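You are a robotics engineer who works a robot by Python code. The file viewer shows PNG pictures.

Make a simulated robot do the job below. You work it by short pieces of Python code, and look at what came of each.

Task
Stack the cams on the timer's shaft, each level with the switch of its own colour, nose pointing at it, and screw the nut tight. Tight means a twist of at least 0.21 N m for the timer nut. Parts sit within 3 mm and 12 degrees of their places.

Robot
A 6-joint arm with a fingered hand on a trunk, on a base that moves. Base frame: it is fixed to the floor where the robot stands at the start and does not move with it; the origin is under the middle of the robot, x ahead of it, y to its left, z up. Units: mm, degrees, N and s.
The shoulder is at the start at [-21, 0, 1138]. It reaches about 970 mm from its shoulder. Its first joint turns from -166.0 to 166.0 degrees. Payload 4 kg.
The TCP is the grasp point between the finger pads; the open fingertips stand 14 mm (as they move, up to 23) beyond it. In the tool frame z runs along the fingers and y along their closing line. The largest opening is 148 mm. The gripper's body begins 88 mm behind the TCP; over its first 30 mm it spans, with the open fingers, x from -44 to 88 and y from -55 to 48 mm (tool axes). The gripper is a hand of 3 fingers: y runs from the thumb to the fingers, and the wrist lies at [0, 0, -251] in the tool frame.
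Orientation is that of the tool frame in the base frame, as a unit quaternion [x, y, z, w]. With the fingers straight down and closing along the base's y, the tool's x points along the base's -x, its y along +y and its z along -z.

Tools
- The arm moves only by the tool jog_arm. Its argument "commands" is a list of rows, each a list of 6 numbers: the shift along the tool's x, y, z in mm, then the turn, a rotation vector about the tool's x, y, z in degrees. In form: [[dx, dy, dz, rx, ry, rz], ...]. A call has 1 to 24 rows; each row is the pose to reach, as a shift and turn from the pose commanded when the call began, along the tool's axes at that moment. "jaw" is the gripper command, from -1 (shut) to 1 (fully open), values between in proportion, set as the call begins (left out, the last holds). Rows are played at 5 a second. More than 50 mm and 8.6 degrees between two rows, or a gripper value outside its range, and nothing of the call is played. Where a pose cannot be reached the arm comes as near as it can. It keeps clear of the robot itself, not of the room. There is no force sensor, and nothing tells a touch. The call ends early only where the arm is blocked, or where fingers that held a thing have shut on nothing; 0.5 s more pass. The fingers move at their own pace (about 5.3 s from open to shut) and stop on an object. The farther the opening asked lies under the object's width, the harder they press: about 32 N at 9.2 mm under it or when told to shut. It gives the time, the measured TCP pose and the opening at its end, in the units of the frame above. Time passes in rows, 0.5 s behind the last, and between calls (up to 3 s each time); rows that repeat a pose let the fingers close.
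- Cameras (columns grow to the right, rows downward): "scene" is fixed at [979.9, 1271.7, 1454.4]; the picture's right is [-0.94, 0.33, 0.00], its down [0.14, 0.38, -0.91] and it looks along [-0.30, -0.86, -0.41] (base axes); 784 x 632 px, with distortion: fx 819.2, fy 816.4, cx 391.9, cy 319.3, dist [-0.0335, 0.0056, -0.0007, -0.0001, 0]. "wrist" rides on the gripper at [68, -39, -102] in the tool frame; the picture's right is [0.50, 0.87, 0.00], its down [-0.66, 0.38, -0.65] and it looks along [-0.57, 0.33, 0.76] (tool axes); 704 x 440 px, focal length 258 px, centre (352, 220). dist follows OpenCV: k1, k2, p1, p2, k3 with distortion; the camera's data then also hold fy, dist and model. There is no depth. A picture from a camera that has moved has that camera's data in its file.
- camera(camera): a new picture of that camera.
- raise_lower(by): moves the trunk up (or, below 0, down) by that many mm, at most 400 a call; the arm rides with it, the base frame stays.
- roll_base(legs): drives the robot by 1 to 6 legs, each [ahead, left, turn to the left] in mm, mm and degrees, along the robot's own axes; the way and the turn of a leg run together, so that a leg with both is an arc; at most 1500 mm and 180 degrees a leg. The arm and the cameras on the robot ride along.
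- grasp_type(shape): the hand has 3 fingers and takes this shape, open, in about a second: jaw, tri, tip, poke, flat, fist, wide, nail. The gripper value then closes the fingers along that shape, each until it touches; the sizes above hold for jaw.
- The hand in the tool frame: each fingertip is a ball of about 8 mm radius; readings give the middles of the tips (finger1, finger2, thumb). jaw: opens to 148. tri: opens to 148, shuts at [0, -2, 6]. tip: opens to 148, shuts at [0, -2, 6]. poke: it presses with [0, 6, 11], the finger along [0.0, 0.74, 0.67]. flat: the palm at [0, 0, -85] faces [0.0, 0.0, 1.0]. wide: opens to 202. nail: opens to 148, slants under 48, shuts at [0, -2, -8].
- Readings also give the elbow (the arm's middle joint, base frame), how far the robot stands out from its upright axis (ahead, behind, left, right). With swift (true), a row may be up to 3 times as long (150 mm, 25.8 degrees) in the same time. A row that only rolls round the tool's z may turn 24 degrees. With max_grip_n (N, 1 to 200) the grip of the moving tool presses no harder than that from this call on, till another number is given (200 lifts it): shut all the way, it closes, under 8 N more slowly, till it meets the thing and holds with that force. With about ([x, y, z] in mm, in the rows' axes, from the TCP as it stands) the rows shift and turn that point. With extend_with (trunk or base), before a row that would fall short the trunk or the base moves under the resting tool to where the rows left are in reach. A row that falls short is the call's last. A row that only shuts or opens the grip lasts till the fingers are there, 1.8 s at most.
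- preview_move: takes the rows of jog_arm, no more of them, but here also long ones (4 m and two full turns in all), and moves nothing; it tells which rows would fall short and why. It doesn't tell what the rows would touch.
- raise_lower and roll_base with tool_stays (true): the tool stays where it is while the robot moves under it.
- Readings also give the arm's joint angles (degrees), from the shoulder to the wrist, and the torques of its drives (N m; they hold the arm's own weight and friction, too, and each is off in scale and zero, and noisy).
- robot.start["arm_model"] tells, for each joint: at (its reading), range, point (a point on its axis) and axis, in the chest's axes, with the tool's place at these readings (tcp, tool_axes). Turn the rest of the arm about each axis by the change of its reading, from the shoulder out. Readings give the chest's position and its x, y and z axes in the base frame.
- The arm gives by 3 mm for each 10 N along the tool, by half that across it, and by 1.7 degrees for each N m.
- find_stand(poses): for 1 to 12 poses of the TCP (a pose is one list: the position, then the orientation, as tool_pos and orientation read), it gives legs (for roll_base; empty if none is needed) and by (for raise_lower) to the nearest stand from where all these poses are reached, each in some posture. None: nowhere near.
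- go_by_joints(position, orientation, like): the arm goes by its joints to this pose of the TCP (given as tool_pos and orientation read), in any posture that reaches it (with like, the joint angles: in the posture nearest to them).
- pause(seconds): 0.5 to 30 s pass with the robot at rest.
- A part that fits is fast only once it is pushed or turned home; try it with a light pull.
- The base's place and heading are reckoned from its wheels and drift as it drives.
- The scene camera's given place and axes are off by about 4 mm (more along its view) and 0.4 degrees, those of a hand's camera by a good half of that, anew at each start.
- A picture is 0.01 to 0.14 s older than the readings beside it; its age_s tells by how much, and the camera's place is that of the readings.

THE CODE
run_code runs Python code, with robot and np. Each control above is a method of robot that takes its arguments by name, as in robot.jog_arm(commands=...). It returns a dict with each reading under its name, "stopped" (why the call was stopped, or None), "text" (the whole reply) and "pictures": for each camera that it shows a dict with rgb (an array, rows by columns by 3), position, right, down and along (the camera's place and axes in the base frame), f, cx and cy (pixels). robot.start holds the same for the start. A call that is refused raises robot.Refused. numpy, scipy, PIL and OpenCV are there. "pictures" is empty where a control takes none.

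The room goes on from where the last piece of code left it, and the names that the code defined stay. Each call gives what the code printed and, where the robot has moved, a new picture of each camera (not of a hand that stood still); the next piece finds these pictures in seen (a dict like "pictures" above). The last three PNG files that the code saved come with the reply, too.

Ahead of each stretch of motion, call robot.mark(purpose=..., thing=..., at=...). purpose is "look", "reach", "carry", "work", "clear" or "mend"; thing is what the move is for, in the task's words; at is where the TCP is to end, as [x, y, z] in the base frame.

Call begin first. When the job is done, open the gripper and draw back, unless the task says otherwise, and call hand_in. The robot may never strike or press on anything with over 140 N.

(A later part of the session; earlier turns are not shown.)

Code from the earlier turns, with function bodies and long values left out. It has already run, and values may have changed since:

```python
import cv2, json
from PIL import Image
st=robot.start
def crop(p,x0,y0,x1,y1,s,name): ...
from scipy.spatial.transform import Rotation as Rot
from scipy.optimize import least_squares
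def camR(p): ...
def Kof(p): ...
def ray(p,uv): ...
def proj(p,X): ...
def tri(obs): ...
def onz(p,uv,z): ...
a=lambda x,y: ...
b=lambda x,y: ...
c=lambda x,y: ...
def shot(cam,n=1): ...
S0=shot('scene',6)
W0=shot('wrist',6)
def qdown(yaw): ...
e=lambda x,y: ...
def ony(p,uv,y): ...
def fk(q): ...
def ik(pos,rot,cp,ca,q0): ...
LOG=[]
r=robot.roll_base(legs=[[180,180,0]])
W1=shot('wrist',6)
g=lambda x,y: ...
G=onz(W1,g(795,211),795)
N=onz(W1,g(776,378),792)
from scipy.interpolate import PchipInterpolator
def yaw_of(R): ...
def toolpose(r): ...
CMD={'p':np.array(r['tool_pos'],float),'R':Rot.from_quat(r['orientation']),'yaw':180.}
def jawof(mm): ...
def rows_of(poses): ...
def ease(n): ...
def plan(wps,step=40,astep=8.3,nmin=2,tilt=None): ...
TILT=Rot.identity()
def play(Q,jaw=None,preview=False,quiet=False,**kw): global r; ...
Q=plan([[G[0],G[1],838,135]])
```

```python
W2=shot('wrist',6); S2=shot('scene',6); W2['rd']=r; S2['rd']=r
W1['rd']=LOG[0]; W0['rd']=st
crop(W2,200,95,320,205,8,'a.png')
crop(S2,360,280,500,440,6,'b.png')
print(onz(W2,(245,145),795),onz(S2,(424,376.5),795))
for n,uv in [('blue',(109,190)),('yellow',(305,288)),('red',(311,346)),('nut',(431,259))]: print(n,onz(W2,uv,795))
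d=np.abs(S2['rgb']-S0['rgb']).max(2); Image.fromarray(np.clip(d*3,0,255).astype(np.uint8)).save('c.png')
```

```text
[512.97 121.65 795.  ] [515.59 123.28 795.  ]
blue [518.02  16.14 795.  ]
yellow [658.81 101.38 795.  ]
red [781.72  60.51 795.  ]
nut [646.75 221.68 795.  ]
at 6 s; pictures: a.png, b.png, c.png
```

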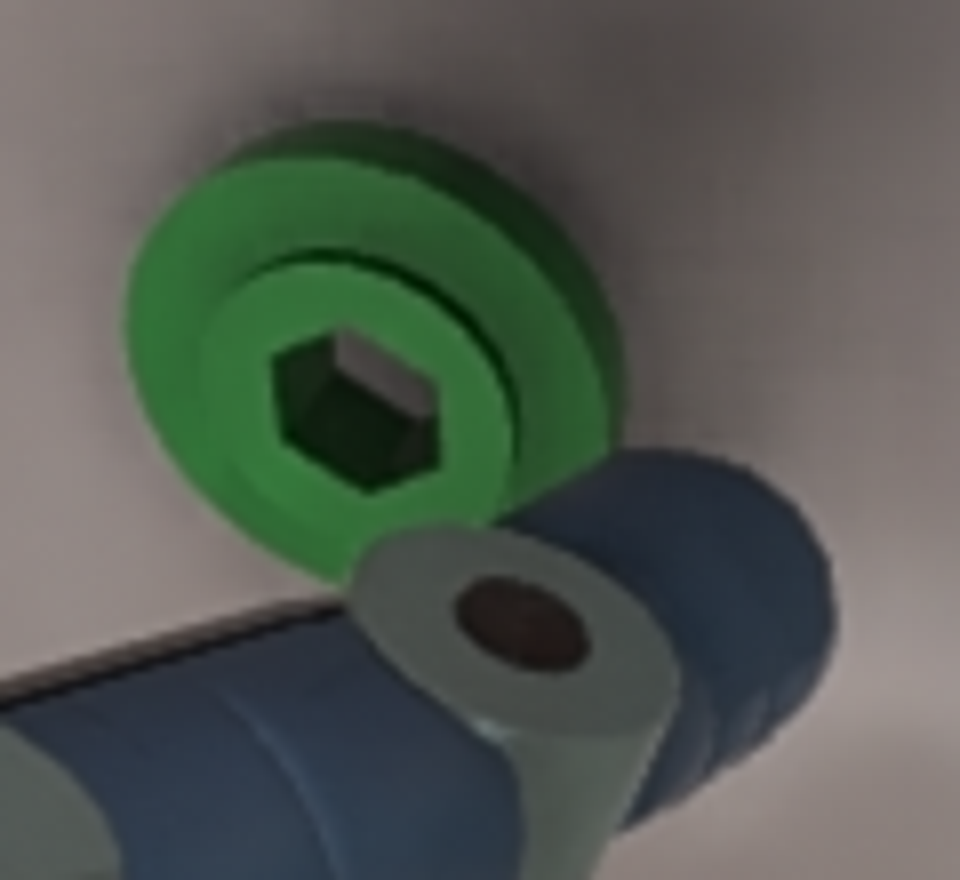

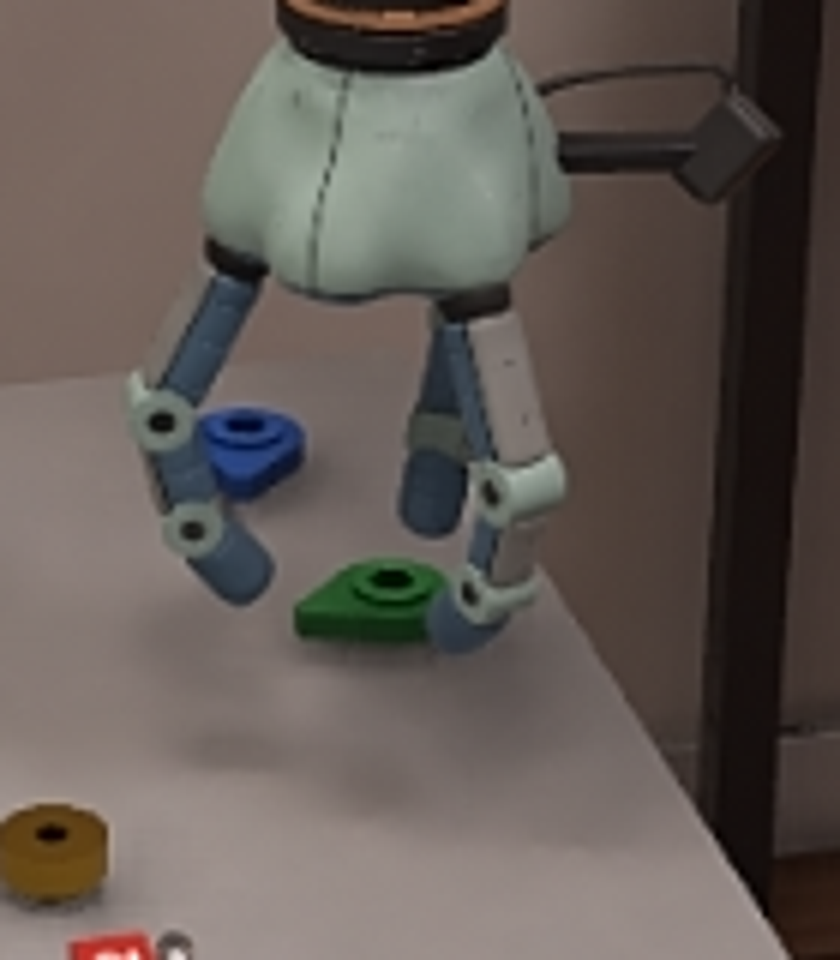

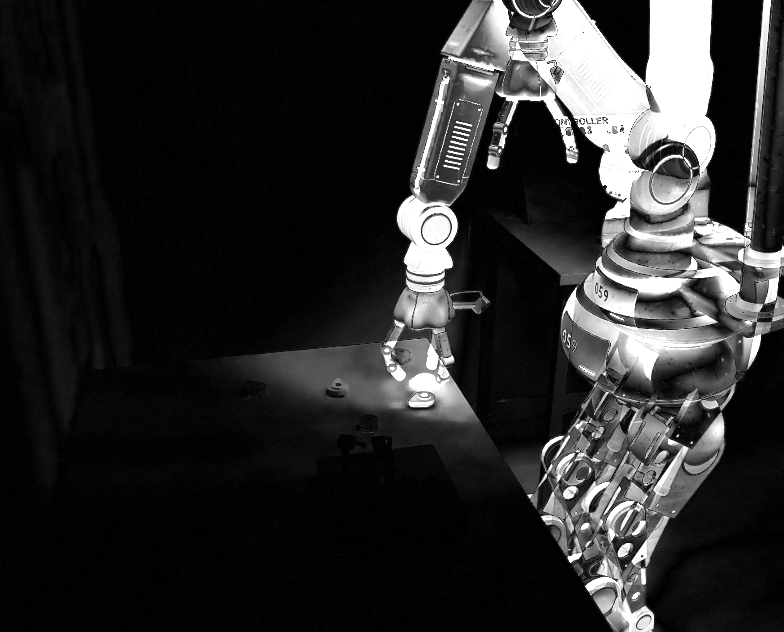

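```python
def mount(W):
    p,R=toolpose(W['rd']); return R.inv().apply(W['position']-p), (R.inv().as_matrix()@camR(W).T)
for W in (W0,W1,W2): 
    m=mount(W); print(m[0], np.array2string(m[1].T.ravel(),precision=4))
def show(p,box,s,name,lines=(),pts=(),gain=1.0,gamma=1.0):
    x0,y0,x1,y1=[int(v) for v in box]
    im=np.clip(255*(np.asarray(p['rgb'],float)*gain/255)**gamma,0,255).astype(np.uint8)
    im=np.array(Image.fromarray(im).crop((x0,y0,x1,y1)).resize(((x1-x0)*s,(y1-y0)*s),Image.BICUBIC))
    T=lambda u:np.round(((np.asarray(u,float)+.5-[x0,y0])*s-.5)*16).astype(np.int32)
    for L in lines: cv2.polylines(im,[T(L)],False,(255,0,255),1,cv2.LINE_AA,4)
    for u in pts: cv2.circle(im,tuple(int(v) for v in T(u)),32,(0,255,255),-1,cv2.LINE_AA,4)
    Image.fromarray(im).save(name)
def sphere(p,C,rad,n=60):
    o=np.array(p['position']);v=C-o;D=np.linalg.norm(v);v=v/D
    e1=np.cross(v,p['down']);e1/=np.linalg.norm(e1);e1=-e1;e2=np.cross(v,e1)
    t=np.linspace(0,2*np.pi,n+1); rr=rad*np.sqrt(1-rad**2/D**2)
    return C-v*rad**2/D+rr*(np.outer(np.cos(t),e1)+np.outer(np.sin(t),e2))
def tips(W):
    p,R=toolpose(W['rd']); return p+R.apply(W['rd']['fingertips'])
show(W2,(230,130,480,300),5,'a.png',[proj(W2,sphere(W2,t,8)) for t in tips(W2)],gain=1.5)
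show(W0,(130,85,580,320),3,'b.png',[proj(W0,sphere(W0,t,8)) for t in tips(W0)],gain=1.2)
```

```text
[  67.9   -39.5  -100.62] [ 0.501   0.8654 -0.0018 -0.6544  0.3774 -0.6554 -0.5665  0.3295  0.7553]
[  67.52  -39.74 -101.29] [ 0.4995  0.8662 -0.0003 -0.6549  0.3774 -0.6548 -0.5671  0.3273  0.7558]
[  68.7   -39.52 -101.14] [ 0.4991  0.8665  0.0013 -0.6554  0.3785 -0.6536 -0.5668  0.3253  0.7569]
at 6 s; pictures: a.png, b.png
```

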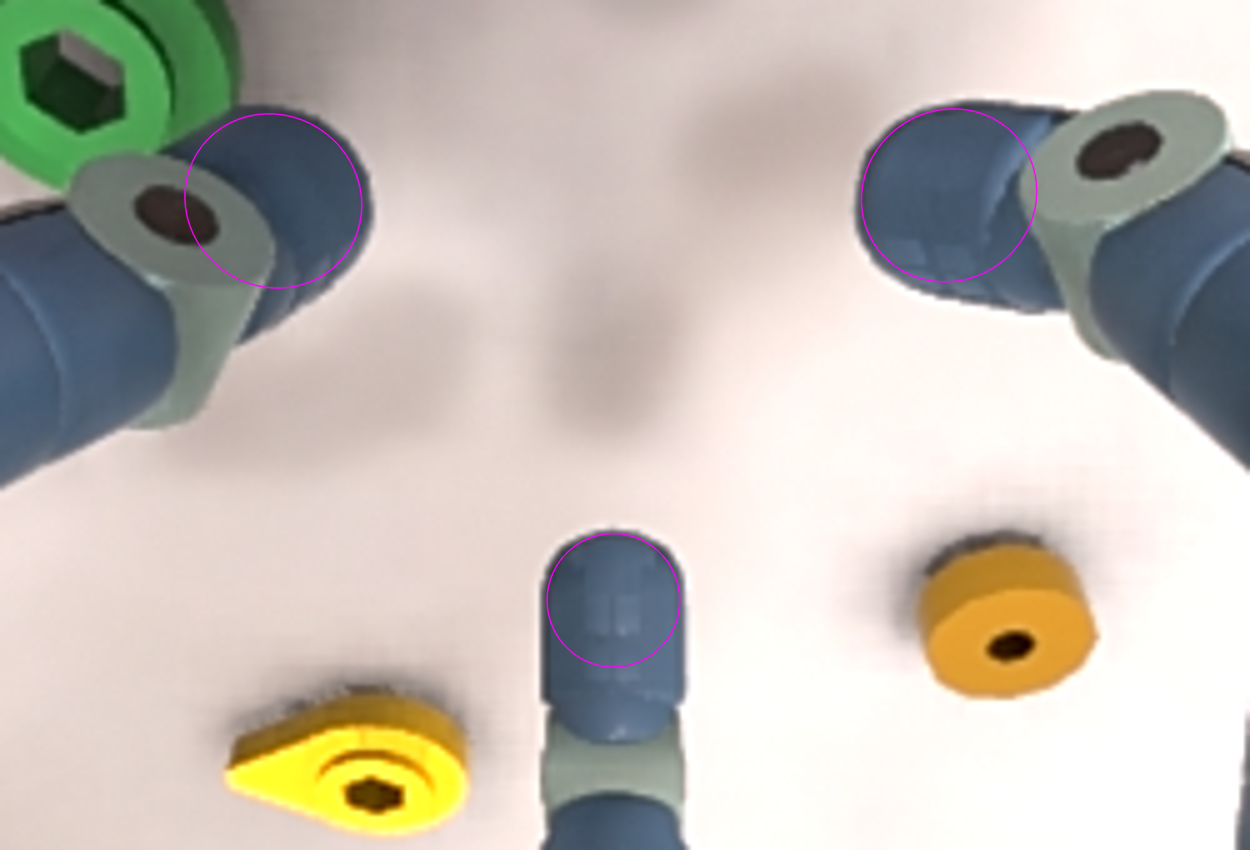

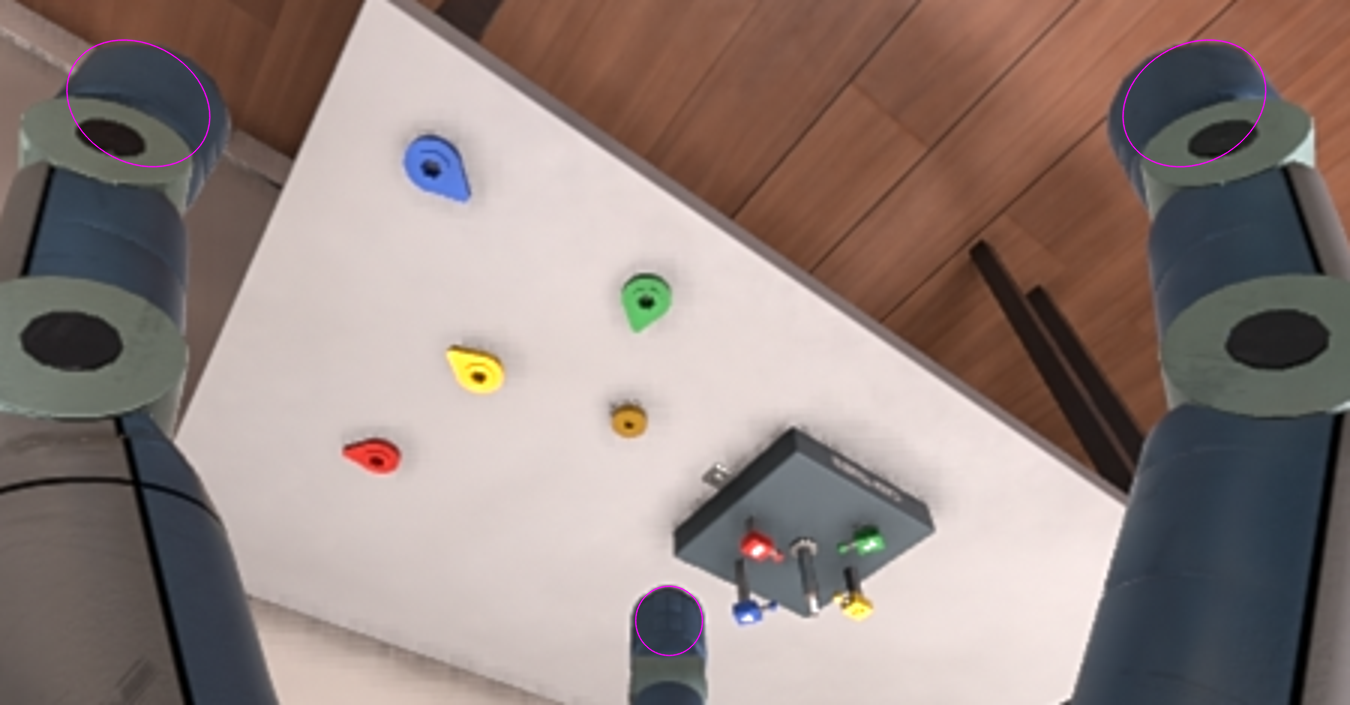

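```python
h=lambda x,y:(230+x/5-.5,130+y/5-.5)
print('yellow',*tri([(W1,g(222,591)),(W2,h(374,796))]))
print('nut',*tri([(W1,g(792,824)),(W2,h(1010,646))]))
k=lambda x,y:(200+x/8-.5,95+y/8-.5)
hexpx=[k(272,353),k(345,325),k(437,378),k(441,465),k(368,494),k(279,440)]
for z in (792,794):
    H=np.array([onz(W2,u,z) for u in hexpx]); C=H.mean(0); d=H-C
    print(C,np.hypot(d[:,0],d[:,1]),np.degrees(np.arctan2(d[:,1],d[:,0])))
m=lambda x,y:(360+x/6-.5,280+y/6-.5)
A=onz(S2,m(391,578),795);B=onz(S2,m(295,607),792);print(A,B,np.degrees(np.arctan2(*(B-A)[1::-1])))
def rectify(p,cx,cy,z,half,s,name,gain=1.2,gamma=1):
    n=int(2*half*s); u=(np.arange(n)+.5)/s-half
    X,Y=np.meshgrid(cx+u,cy-u); uv=proj(p,np.c_[X.ravel(),Y.ravel(),np.full(n*n,z)]).astype(np.float32)
    im=cv2.remap(np.asarray(p['rgb'],np.float32),uv[:,0].reshape(n,n),uv[:,1].reshape(n,n),cv2.INTER_CUBIC)
    im=np.clip(255*np.clip(im*gain/255,0,1)**gamma,0,255).astype(np.uint8)
    if name: Image.fromarray(im).save(name)
    return im
rectify(W2,C[0],C[1],790,35,14,'a.png')
show(W2,(560,140,704,400),4,'b.png',gain=1.4)
show(W2,(70,145,170,225),10,'c.png',gain=1.4)
```

```text
yellow [666.23  98.87 790.7 ] [1.7 1.7]
nut [654.43 224.14 788.45] [1.07 1.07]
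[514.31 119.26 792.  ] [6.83 6.75 7.17 6.89 7.   7.09] [-146.57  157.16   96.12   34.51  -23.77  -85.16]
[513.63 120.36 794.  ] [6.74 6.66 7.07 6.8  6.91 6.99] [-146.57  157.16   96.12   34.51  -23.77  -85.16]
[513.62 121.4  795.  ] [543.57 123.39 792.  ] 3.807767927791891
at 6 s; pictures: a.png, b.png, c.png
```

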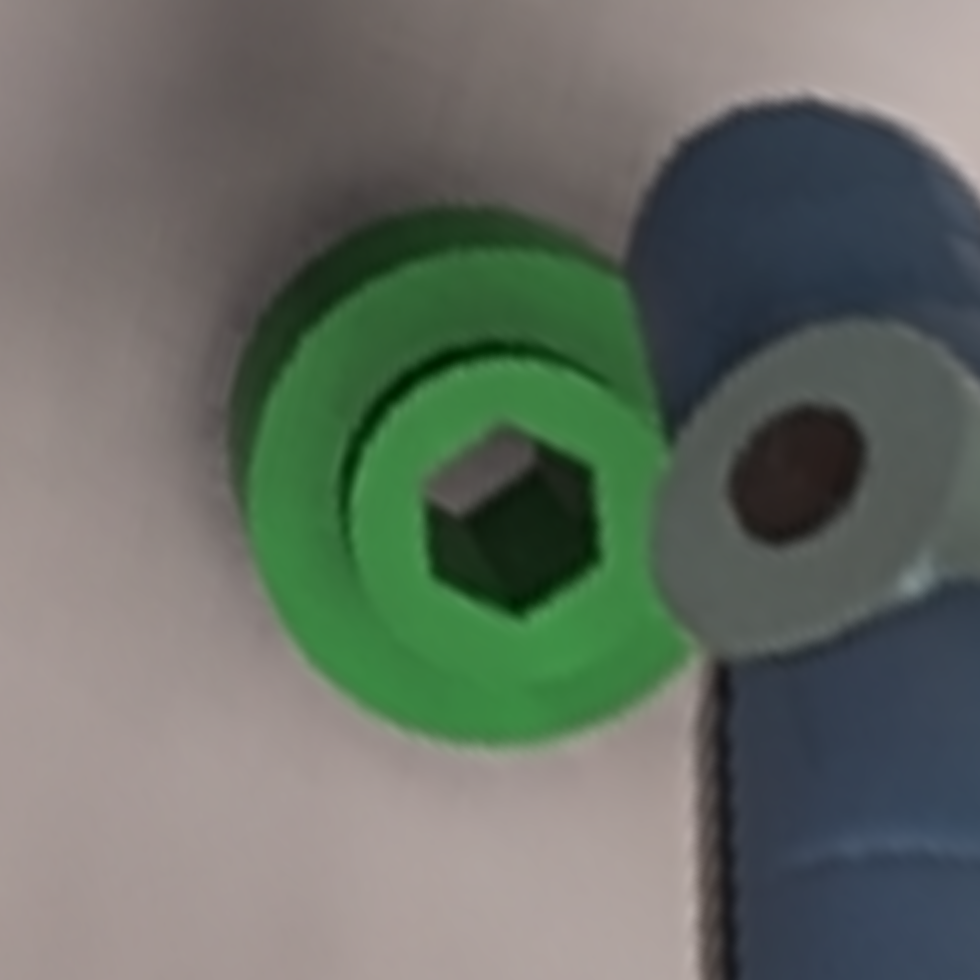

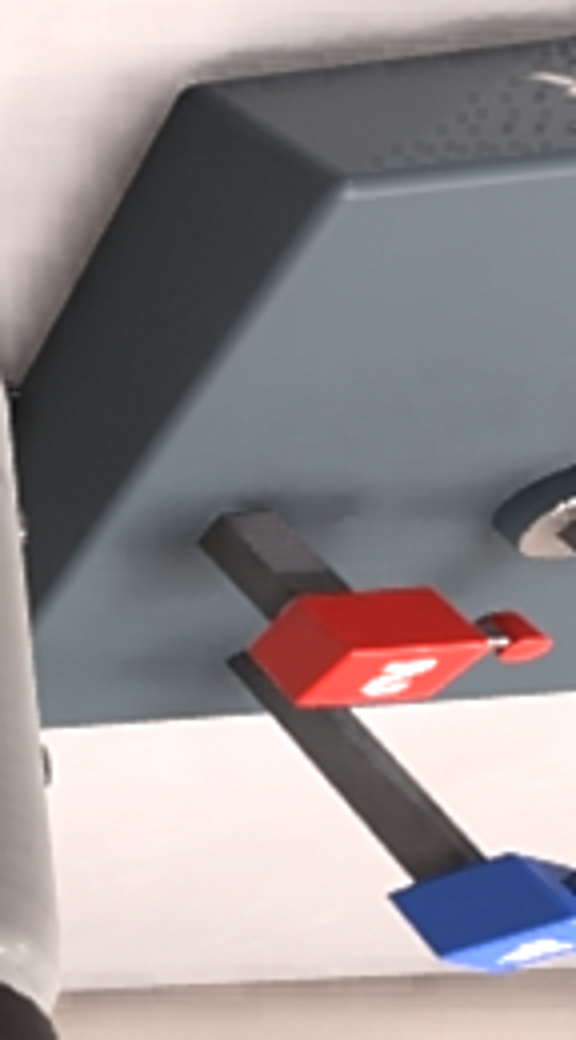

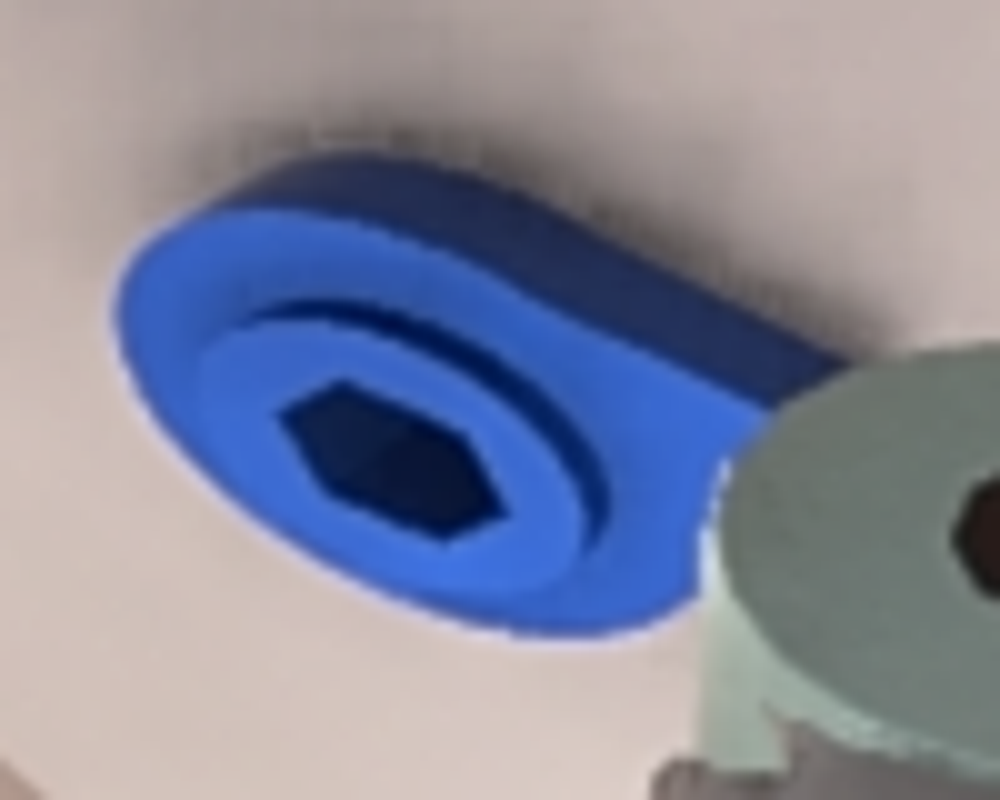

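```python
robot.mark(purpose="reach",thing="green cam",at=[515.5,119,795])
play(plan([[515.5,119,816,125]],step=25))
def look(n=4,scene=True):
    W=shot('wrist',n); W['rd']=r
    S=None
    if scene: S=shot('scene',2); S['rd']=r
    return W,S
W3,S3=look()
print(mount(W3)[0],W3['sd'])
show(W3,(270,110,440,280),6,'a.png',gain=1.4)
show(S3,(370,330,470,410),10,'b.png',gain=1.2)
```

```text
t 6.9 stopped None | cmd [515.5 119.  816. ] 125.0 | meas [516.3 116.8 816.4] rot err [ 0.3  -0.16  0.23] open 56.6
  q [9.6, 32.8, 0.0, 130.8, 8.5, 9.6, -53.1] tau [0.15, -15.43, 0.14, -2.06, -0.05, -0.1, -0.07] tips [[31.3, 18.4, 6.9], [-31.2, 18.0, 5.1], [-0.2, -36.5, 5.6]]
[  70.85  -39.24 -100.92] 6.256375362302063
at 7 s; pictures: scene, wrist, a.png, b.png
```

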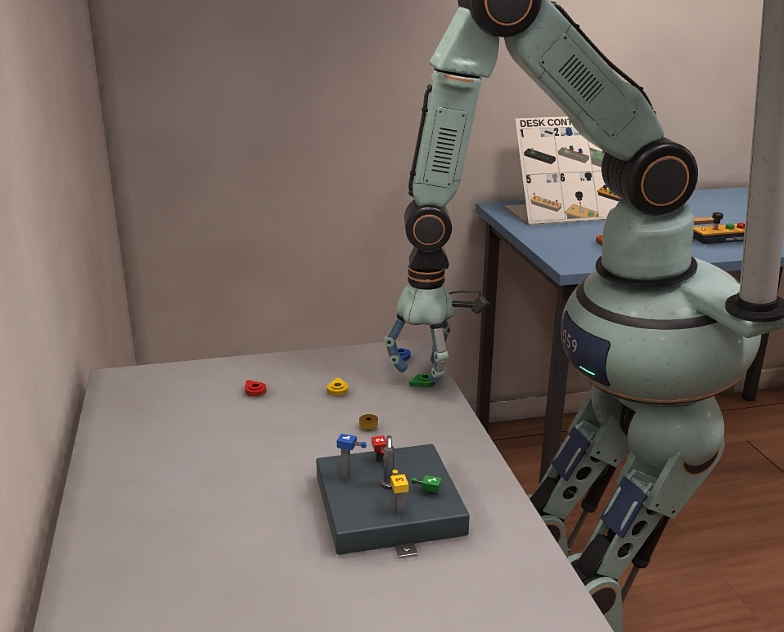

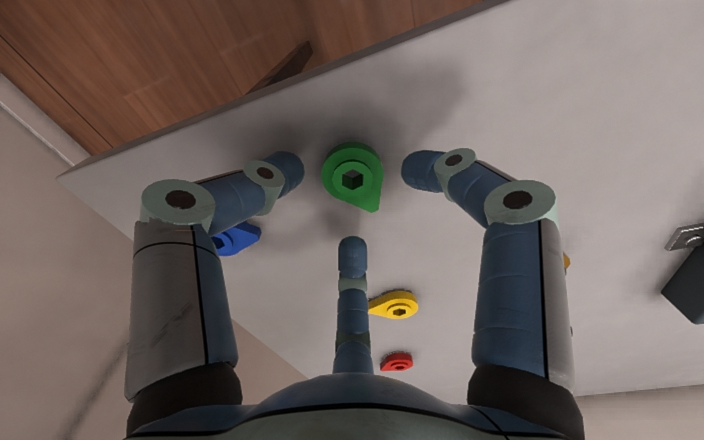

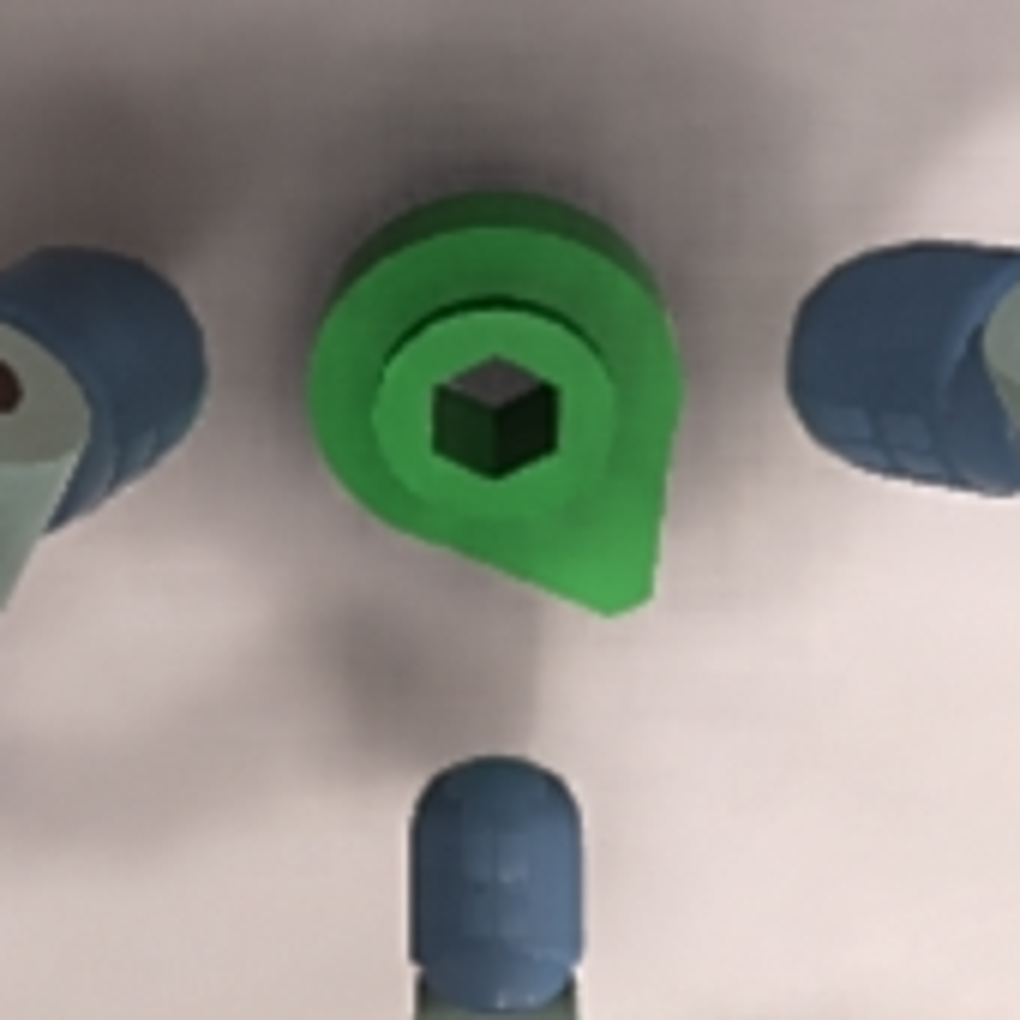

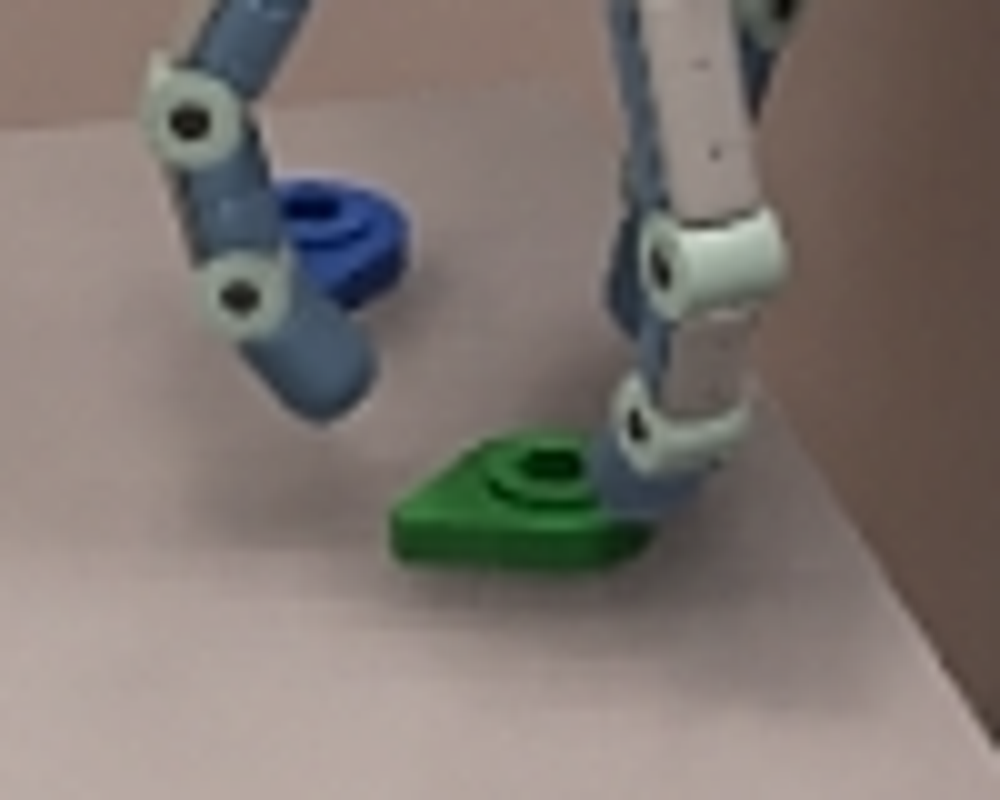

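```python
for i in range(4):
    p=robot.camera(camera='wrist')['pictures']['wrist']; print(p['position'],np.array2string(p['along'],precision=4),p['age_s'],np.asarray(p['rgb']).mean(),np.abs(np.asarray(p['rgb'])-W3['rgb']).mean())
print(W3['position'],np.array2string(W3['along'],precision=4), r['pictures'].keys())
from scipy.ndimage import map_coordinates, gaussian_filter
ph=np.radians(40.9)
u_=np.array([np.cos(np.radians(-30)),np.sin(np.radians(-30)),0])
CAMR=np.array([[.5,np.sqrt(.75),0],-u_*np.cos(ph)+[0,0,-np.sin(ph)],-u_*np.sin(ph)+[0,0,np.cos(ph)]]); print(CAMR)
CAMP=np.array([68,-39.26,-101.4])
def toolof(W):
    R=Rot.from_matrix(camR(W).T@CAMR); return W['position']-R.apply(CAMP),R
for W in (W0,W1,W2,W3):
    p,R=toolof(W); print(p,W['rd']['tool_pos'],yaw_of(R),np.degrees(R.as_matrix()[:2,2]))
n3=lambda x,y:(270+x/6-.5,110+y/6-.5)
hex3=[n3(433,388),n3(496,355),n3(558,388),n3(557,449),n3(495,479),n3(433,449)]
H=np.array([tri([(W2,u),(W3,v)])[0] for u,v in zip(hexpx,hex3)]); print(H,H.mean(0),tri([(W2,hexpx[0]),(W3,hex3[0])])[1])
rectify(W3,514,120,791,35,14,'a.png',gain=1.5)
```

```text
[443.1 151.5 917.3] [ 0.5967 -0.2714 -0.7552] 0.136 115.60332838326447 9.656741240530303
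[443.1 151.5 917.3] [ 0.5967 -0.2714 -0.7552] 0.136 108.0894455922865 2.176080406336088
[443.1 151.5 917.3] [ 0.5967 -0.2714 -0.7552] 0.136 108.44046035640496 2.5171256241391187
[443.1 151.5 917.3] [ 0.5967 -0.2714 -0.7552] 0.136 109.37540353822314 3.4389000086088153
[443.1 151.5 917.3] [ 0.5967 -0.2714 -0.7552] dict_keys([])
[[ 0.5   0.87  0.  ]
 [-0.65  0.38 -0.65]
 [-0.57  0.33  0.76]]
[ 336.63   79.34 1158.18] [336.6, 79.3, 1158.9] -179.93456952202726 [-0.01 -0.  ]
[ 515.58  259.62 1158.89] [515.1, 260.1, 1159.0] 179.85682861856748 [-0.12 -0.1 ]
[540.82 179.95 838.51] [541.7, 179.8, 838.9] 135.01812317238333 [ 0.15 -0.03]
[514.69 118.99 815.98] [516.3, 116.8, 816.4] 125.2008737595552 [0.17 0.24]
[[508.56 115.68 792.52]
 [507.79 122.42 792.99]
 [513.85 126.04 791.65]
 [519.92 123.25 792.14]
 [520.79 116.31 791.74]
 [514.63 112.64 792.67]] [514.26 119.39 792.28] [0.14 0.14]
at 7 s; pictures: a.png
```

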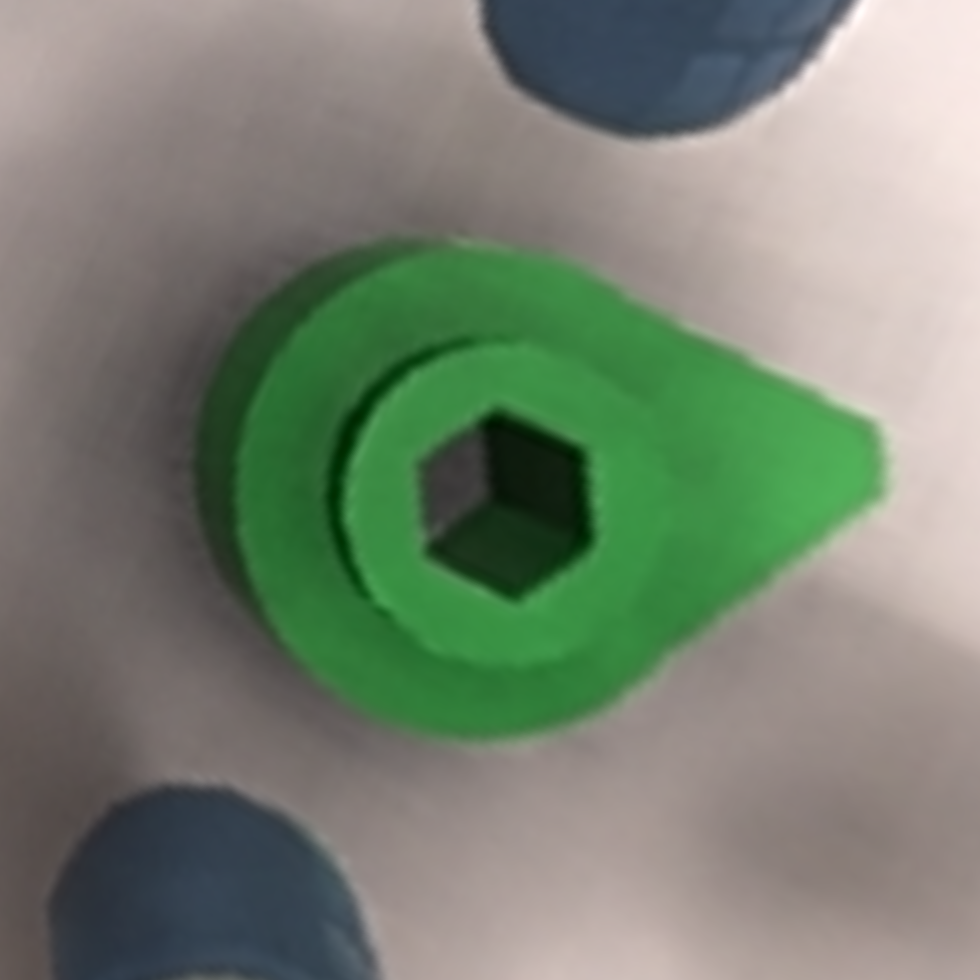

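```python
CS=dict(R=17.8,Rh=11.5,a=6.05,hh=2.5,t=8.,H=13.5,L=29.,w=2.4,al=42.)
def cam_edges(C,Rm,S,o,full=True):
    """samples (X, tangent, visible) of a cam; C middle of its top, Rm its axes (x nose, z up)"""
    X=[];T=[];V=[];ol=Rm.T@(o-C)
    def add(x,t,v): X.append(x);T.append(t);V.append(v)
    def seg(A,B,z,n,near,lo=.15):
        A=np.array(A);B=np.array(B);d=(B-A)/np.linalg.norm(B-A);nr=np.array([d[1],-d[0]])
        for s in np.linspace(lo,1-lo,n):
            x=A+s*(B-A); f=(ol[:2]-x)@nr/(ol[2]-z)
            add([*x,z],[*d,0],near(f))
    def arc(Rr,a0,a1,z,n,near):
        for t in np.radians(np.linspace(a0,a1,n)):
            nr=np.array([np.cos(t),np.sin(t)]);x=Rr*nr;f=(ol[:2]-x)@nr/(ol[2]-z)
            add([*x,z],[-nr[1],nr[0],0],near(f))
    rc=S['a']/np.cos(np.pi/6); hv=[rc*np.array([np.cos(t),np.sin(t)]) for t in np.radians(30+60*np.arange(7))]
    for i in range(6): seg(hv[i],hv[i+1],0,6,lambda f:True,.22)
    al=np.radians(S['al']);A=S['R']*np.array([np.cos(al),np.sin(al)])
    for z,near in ((-S['hh'],lambda f:f<0 or f>.25),(-S['hh']-S['t'],lambda f:f>.25)):
        arc(S['R'],S['al']+4,356-S['al'],z,56,near)
        seg([S['L'],S['w']],A,z,10,near);seg(A*[1,-1],[S['L'],-S['w']],z,10,near);seg([S['L'],-S['w']],[S['L'],S['w']],z,3,near,.3)
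    if full:
        n0=len(X)
        for i in range(6): seg(hv[i],hv[i+1],-S['H'],5,lambda f:True,.25)
        for j in range(n0,len(X)):
            x=np.array(X[j]);y=x+(ol-x)*(-x[2])/(ol[2]-x[2])
            V[j]=max(y[0]*np.cos(t)+y[1]*np.sin(t) for t in np.radians(60*np.arange(6)))<S['a']-1.3
        arc(S['Rh'],0,354,0,60,lambda f:f>.75)
    return np.array(X)@Rm.T+C,np.array(T)@Rm.T,np.array(V)
def find_edges(W,X,T,rng=2.5):
    if 'sm' not in W: W['sm']=np.asarray(W['rgb'],float)
    u=proj(W,X);t=proj(W,X+.1*T)-u;t/=np.linalg.norm(t,axis=1)[:,None];n=np.c_[t[:,1],-t[:,0]]
    s=np.arange(-rng-1.5,rng+1.51,.1); prof=0
    for dt in (-.7,0,.7):
        Pq=u[:,None,:]+s[None,:,None]*n[:,None,:]+dt*t[:,None,:]
        prof=prof+np.stack([cv2.remap(W['sm'][...,ch].astype(np.float32),Pq[...,0].astype(np.float32),Pq[...,1].astype(np.float32),cv2.INTER_CUBIC) for ch in range(3)],-1)/3
    gr=np.linalg.norm(gaussian_filter(prof,(0,4,0),order=(0,1,0),mode='nearest'),axis=2)*10
    gr[:,np.abs(s)>rng]=0; i=gr.argmax(1); mag=gr.max(1)
    ok=(np.abs(s[i])<rng-.15)&(mag>5)&(u[:,0]>3)&(u[:,1]>3)&(u[:,0]<W['sm'].shape[1]-4)&(u[:,1]<W['sm'].shape[0]-4)
    return u+s[i][:,None]*n,n,ok
def edgefit(model,x0,views,rngs=(3,2,1.3,1.3),prior=None):
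    x=np.array(x0,float)
    for rng in rngs:
        obs=[]
        for j,W in enumerate(views):
            X,T,V=model(x,W,j);e_,n,ok=find_edges(W,X,T,rng);obs.append((e_,n,ok&V))
        def res(x):
            out=[((proj(W,model(x,W,j)[0])-e_)*n).sum(1)[ok] for j,(W,(e_,n,ok)) in enumerate(zip(views,obs))]
            if prior: out.append(prior(x))
            return np.concatenate(out)
        s=least_squares(res,x,loss='soft_l1',f_scale=.25,diff_step=None,x_scale=1.);x=s.x
    rms=np.sqrt(np.mean(s.fun**2)); cov=np.linalg.pinv(s.jac.T@s.jac)*rms**2
    return x,np.sqrt(np.diag(cov)),rms,obs
Rz=lambda a:Rot.from_euler('z',a,degrees=True).as_matrix()
keys=['R','a','hh','t','H','L','w','al']
def mod(x,W,j):
    S=dict(CS,**dict(zip(keys,x[4:]))); X,T,V=cam_edges(x[:3],Rz(x[3]),S,W['position'])
    if j==0:
        u=proj(W,X); V=V&((u[:,1]-164)+(u[:,0]-240)*.5<-2)
    return X,T,V
x,sd,rms,obs=edgefit(mod,[514.26,119.39,792.3,5]+[CS[k_] for k_ in keys],[W2,W3])
print(x,sd,rms,keys)
show(W3,(310,130,400,225),10,'a.png',pts=proj(W3,mod(x,W3,1)[0])[obs[1][2]],gain=1.4)
show(W2,(205,100,295,185),10,'b.png',pts=proj(W2,mod(x,W2,0)[0])[obs[0][2]],gain=1.4)
```

```text
[514.5  119.25 792.09   4.64  17.87   6.02   3.15   7.73  13.3   29.38   2.44  45.32] [0.02 0.02 0.05 0.09 0.01 0.01 0.03 0.05 0.06 0.06 0.07 0.8 ] 0.12665411841184604 ['R', 'a', 'hh', 't', 'H', 'L', 'w', 'al']
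at 7 s; pictures: a.png, b.png
```

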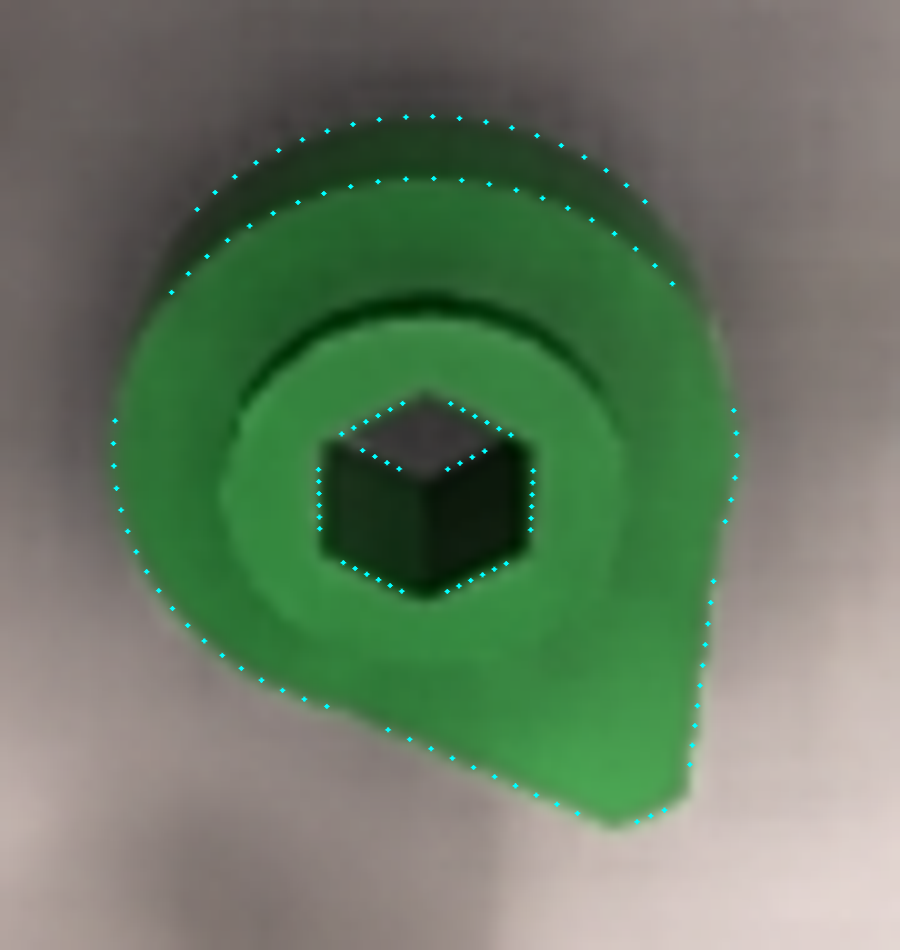

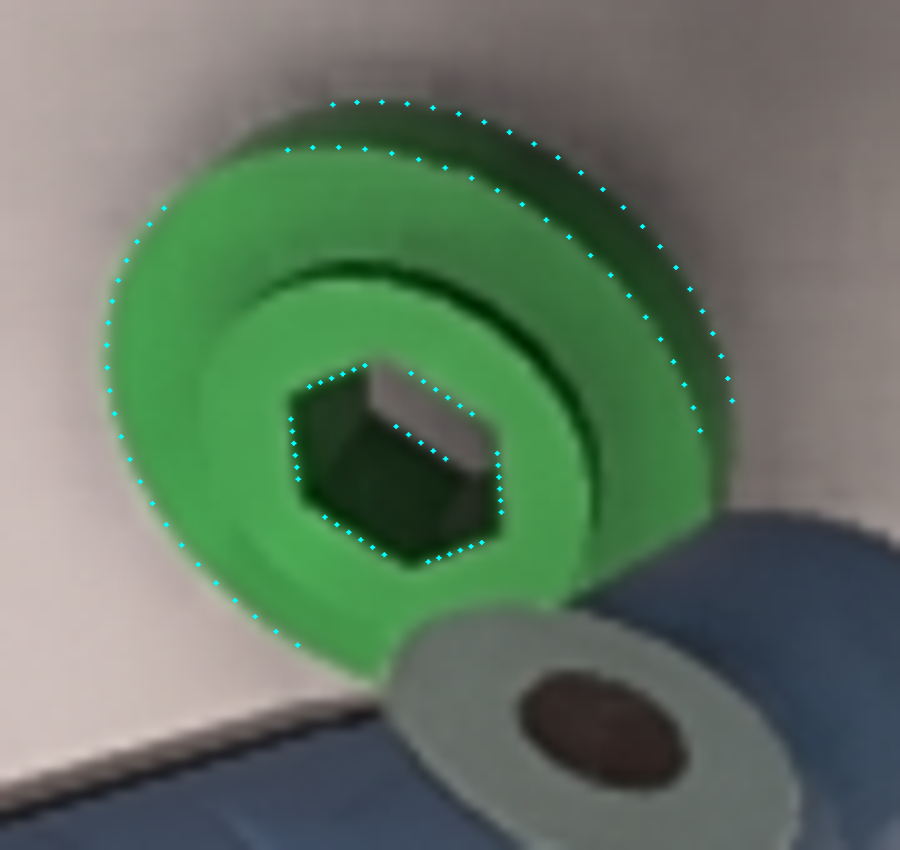

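```python
CS.update(R=17.95,a=6.05,hh=3.15,t=7.77,H=13.4,L=29.5,w=2.45,al=45.3)
robot.mark(purpose="reach",thing="green cam",at=[517,118.3,793])
play(plan([[517.1,118.3,793.0,124.6]],step=9),jaw=jawof(47))
W4,S4=look()
def fitcam(W,x0,tilt=False,zfix=None,name='a.png',mask=None,rngs=(4,2.5,1.3,1.3),quiet=False):
    def Rm(x): return (Rot.from_rotvec([x[4],x[5],0],degrees=True).as_matrix() if tilt else np.eye(3))@Rz(x[3])
    def mod(x,W,j):
        X,T,V=cam_edges(x[:3],Rm(x),CS,W['position'])
        p,R=toolof(W); o=W['position']; d=X-o; D=np.linalg.norm(d,axis=1); d=d/D[:,None]
        for t in p+R.apply(W['rd']['fingertips']):
            al=d@(t-o); V=V&~((np.linalg.norm(t-o-al[:,None]*d,axis=1)<10)&(al<D+3))
        if mask: V=V&mask(proj(W,X))
        return X,T,V
    x0=list(x0)+([0,0] if tilt and len(x0)==4 else [])
    x,sd,rms,obs=edgefit(mod,x0,[W],rngs=rngs,prior=None if zfix is None else (lambda x:np.array([(x[2]-zfix)*50])))
    if not quiet: print('cam',x,'sd',sd,'rms %.2f'%rms,'n',obs[0][2].sum())
    u=proj(W,x[:3])[0]
    if name: show(W,(u[0]-70,u[1]-65,u[0]+70,u[1]+60),7,name,pts=proj(W,mod(x,W,0)[0])[obs[0][2]],gain=1.4)
    return x
p,R=toolof(W4);print(p,yaw_of(R),np.degrees(R.as_matrix()[:2,2]))
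x=fitcam(W3,[514.5,119.2,792,4.6],name=None)
x=fitcam(W4,[514.5,119.2,792,4.6]); print(R.inv().apply(x[:3]-p))
show(S4,(380,345,460,405),12,'b.png',gain=1.3)
```

```text
t 8.1 stopped None | cmd [517.1 118.3 793. ] 124.6 | meas [516.5 118.  793.8] rot err [ 0.05 -0.15  0.12] open 48.2
  q [9.5, 36.7, 0.0, 129.6, 10.5, 7.0, -54.7] tau [0.29, -15.28, 0.18, -1.9, -0.07, -0.02, -0.07] tips [[26.4, 16.4, 4.4], [-27.0, 15.5, 5.0], [-0.2, -30.7, 5.4]]
[517.05 117.68 794.27] 124.74837235051133 [0.13 0.15]
cam [514.91 119.05 791.39   4.7 ] sd [0.03 0.02 0.06 0.09] rms 0.12 n 132
cam [515.42 118.8  792.31   4.61] sd [0.05 0.03 0.08 0.15] rms 0.19 n 131
[ 1.85 -0.7   1.96]
at 8 s; pictures: scene, wrist, a.png, b.png
```

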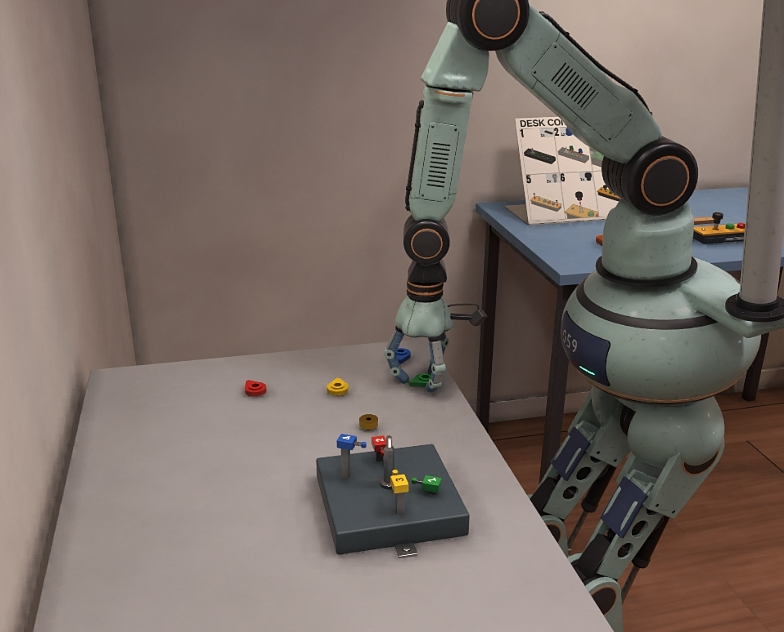

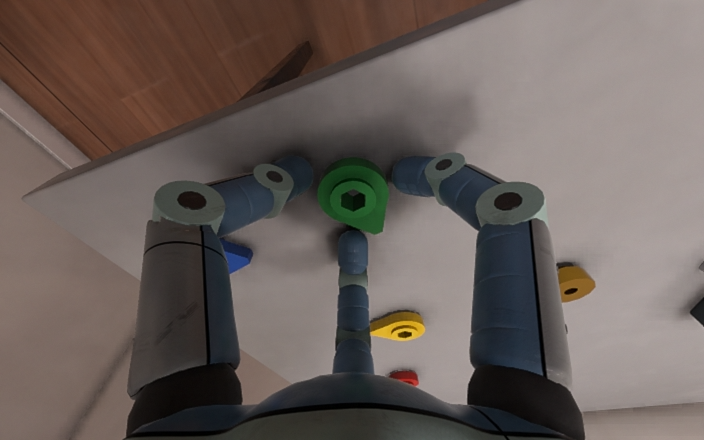

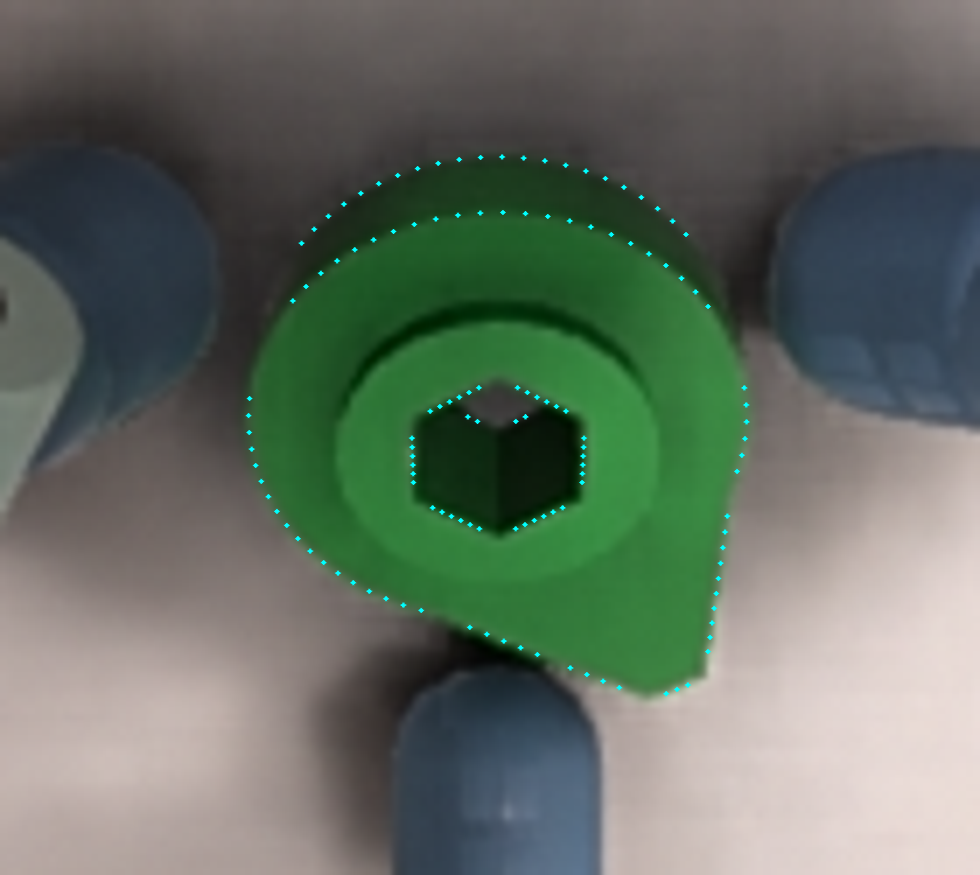

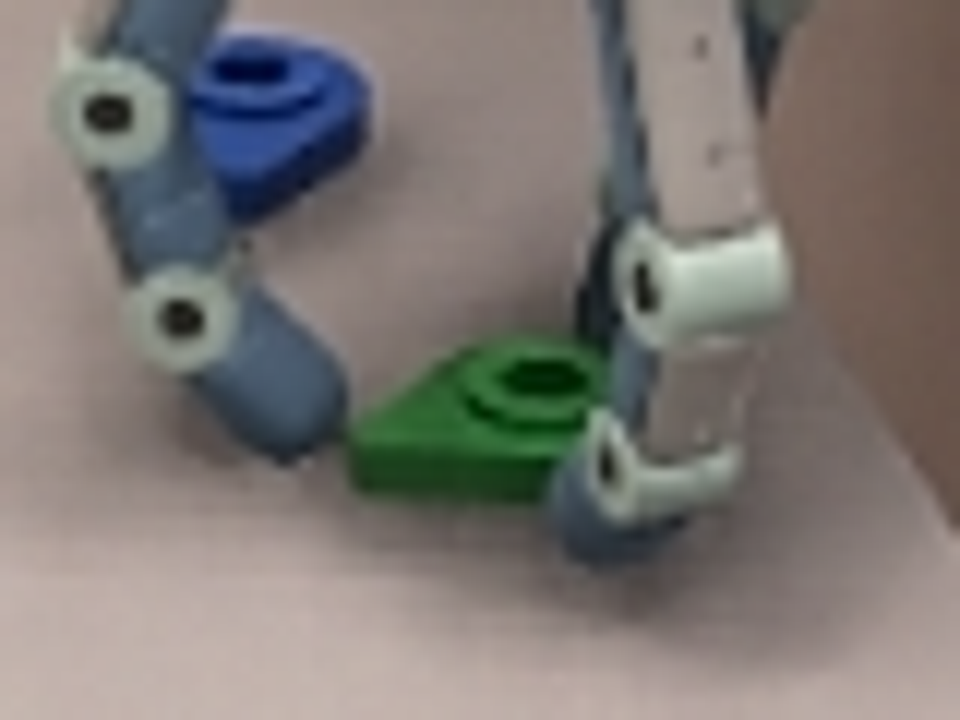

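```python
robot.mark(purpose="reach",thing="green cam",at=[517.1,118.3,790.6])
play(np.array([[517.1,118.3,790.6,124.6]]))
play(np.array([[517.1,118.3,790.6,124.6]]),jaw=-1,max_grip_n=10)
W5,S5=look()
def inhand(W,x0,**k):
    p,R=toolof(W); x=fitcam(W,x0,**k); c_=R.inv().apply(x[:3]-p)
    print('tool',p,'yaw %.2f'%yaw_of(R),'tilt',np.degrees(R.as_matrix()[:2,2]),'cam in tool',c_,'nose-yaw %.2f'%((x[3]-yaw_of(R)+180)%360-180)); return x,c_
x,c5=inhand(W5,[514.5,119.2,792,4.6],tilt=True)
show(S5,(380,345,460,405),12,'b.png',gain=1.3)
```

```text
t 8.8 stopped None | cmd [517.1 118.3 790.6] 124.6 | meas [516.4 117.9 793.8] rot err [ 0.1  -0.31  0.12] open 47.5
  q [9.6, 36.7, 0.0, 129.6, 10.7, 6.9, -54.9] tau [0.79, -12.59, 0.23, -1.04, -0.02, -0.16, -0.13] tips [[26.5, 15.9, 5.6], [-27.0, 16.3, 6.2], [-0.2, -30.7, 5.4]]
t 10.1 stopped None | cmd [517.1 118.3 790.6] 124.6 | meas [515.5 115.2 794.5] rot err [0.01 0.26 0.12] open 33.9
  q [9.6, 36.7, 0.0, 129.4, 8.5, 7.4, -52.8] tau [-0.19, -12.58, 0.08, -2.85, 0.13, -0.79, -0.08] tips [[21.4, 12.4, 5.0], [-19.2, 10.9, 4.9], [0.4, -25.3, 5.7]]
cam [514.79 116.96 793.16  11.95  -0.59  -0.33] sd [0.07 0.04 0.12 0.16 0.22 0.15] rms 0.21 n 112
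tool [515.38 116.94 794.52] yaw 124.73 tilt [-0.18 -0.08] cam in tool [ 0.36 -0.47  1.36] nose-yaw -112.78
at 10 s; pictures: scene, wrist, a.png, b.png
```

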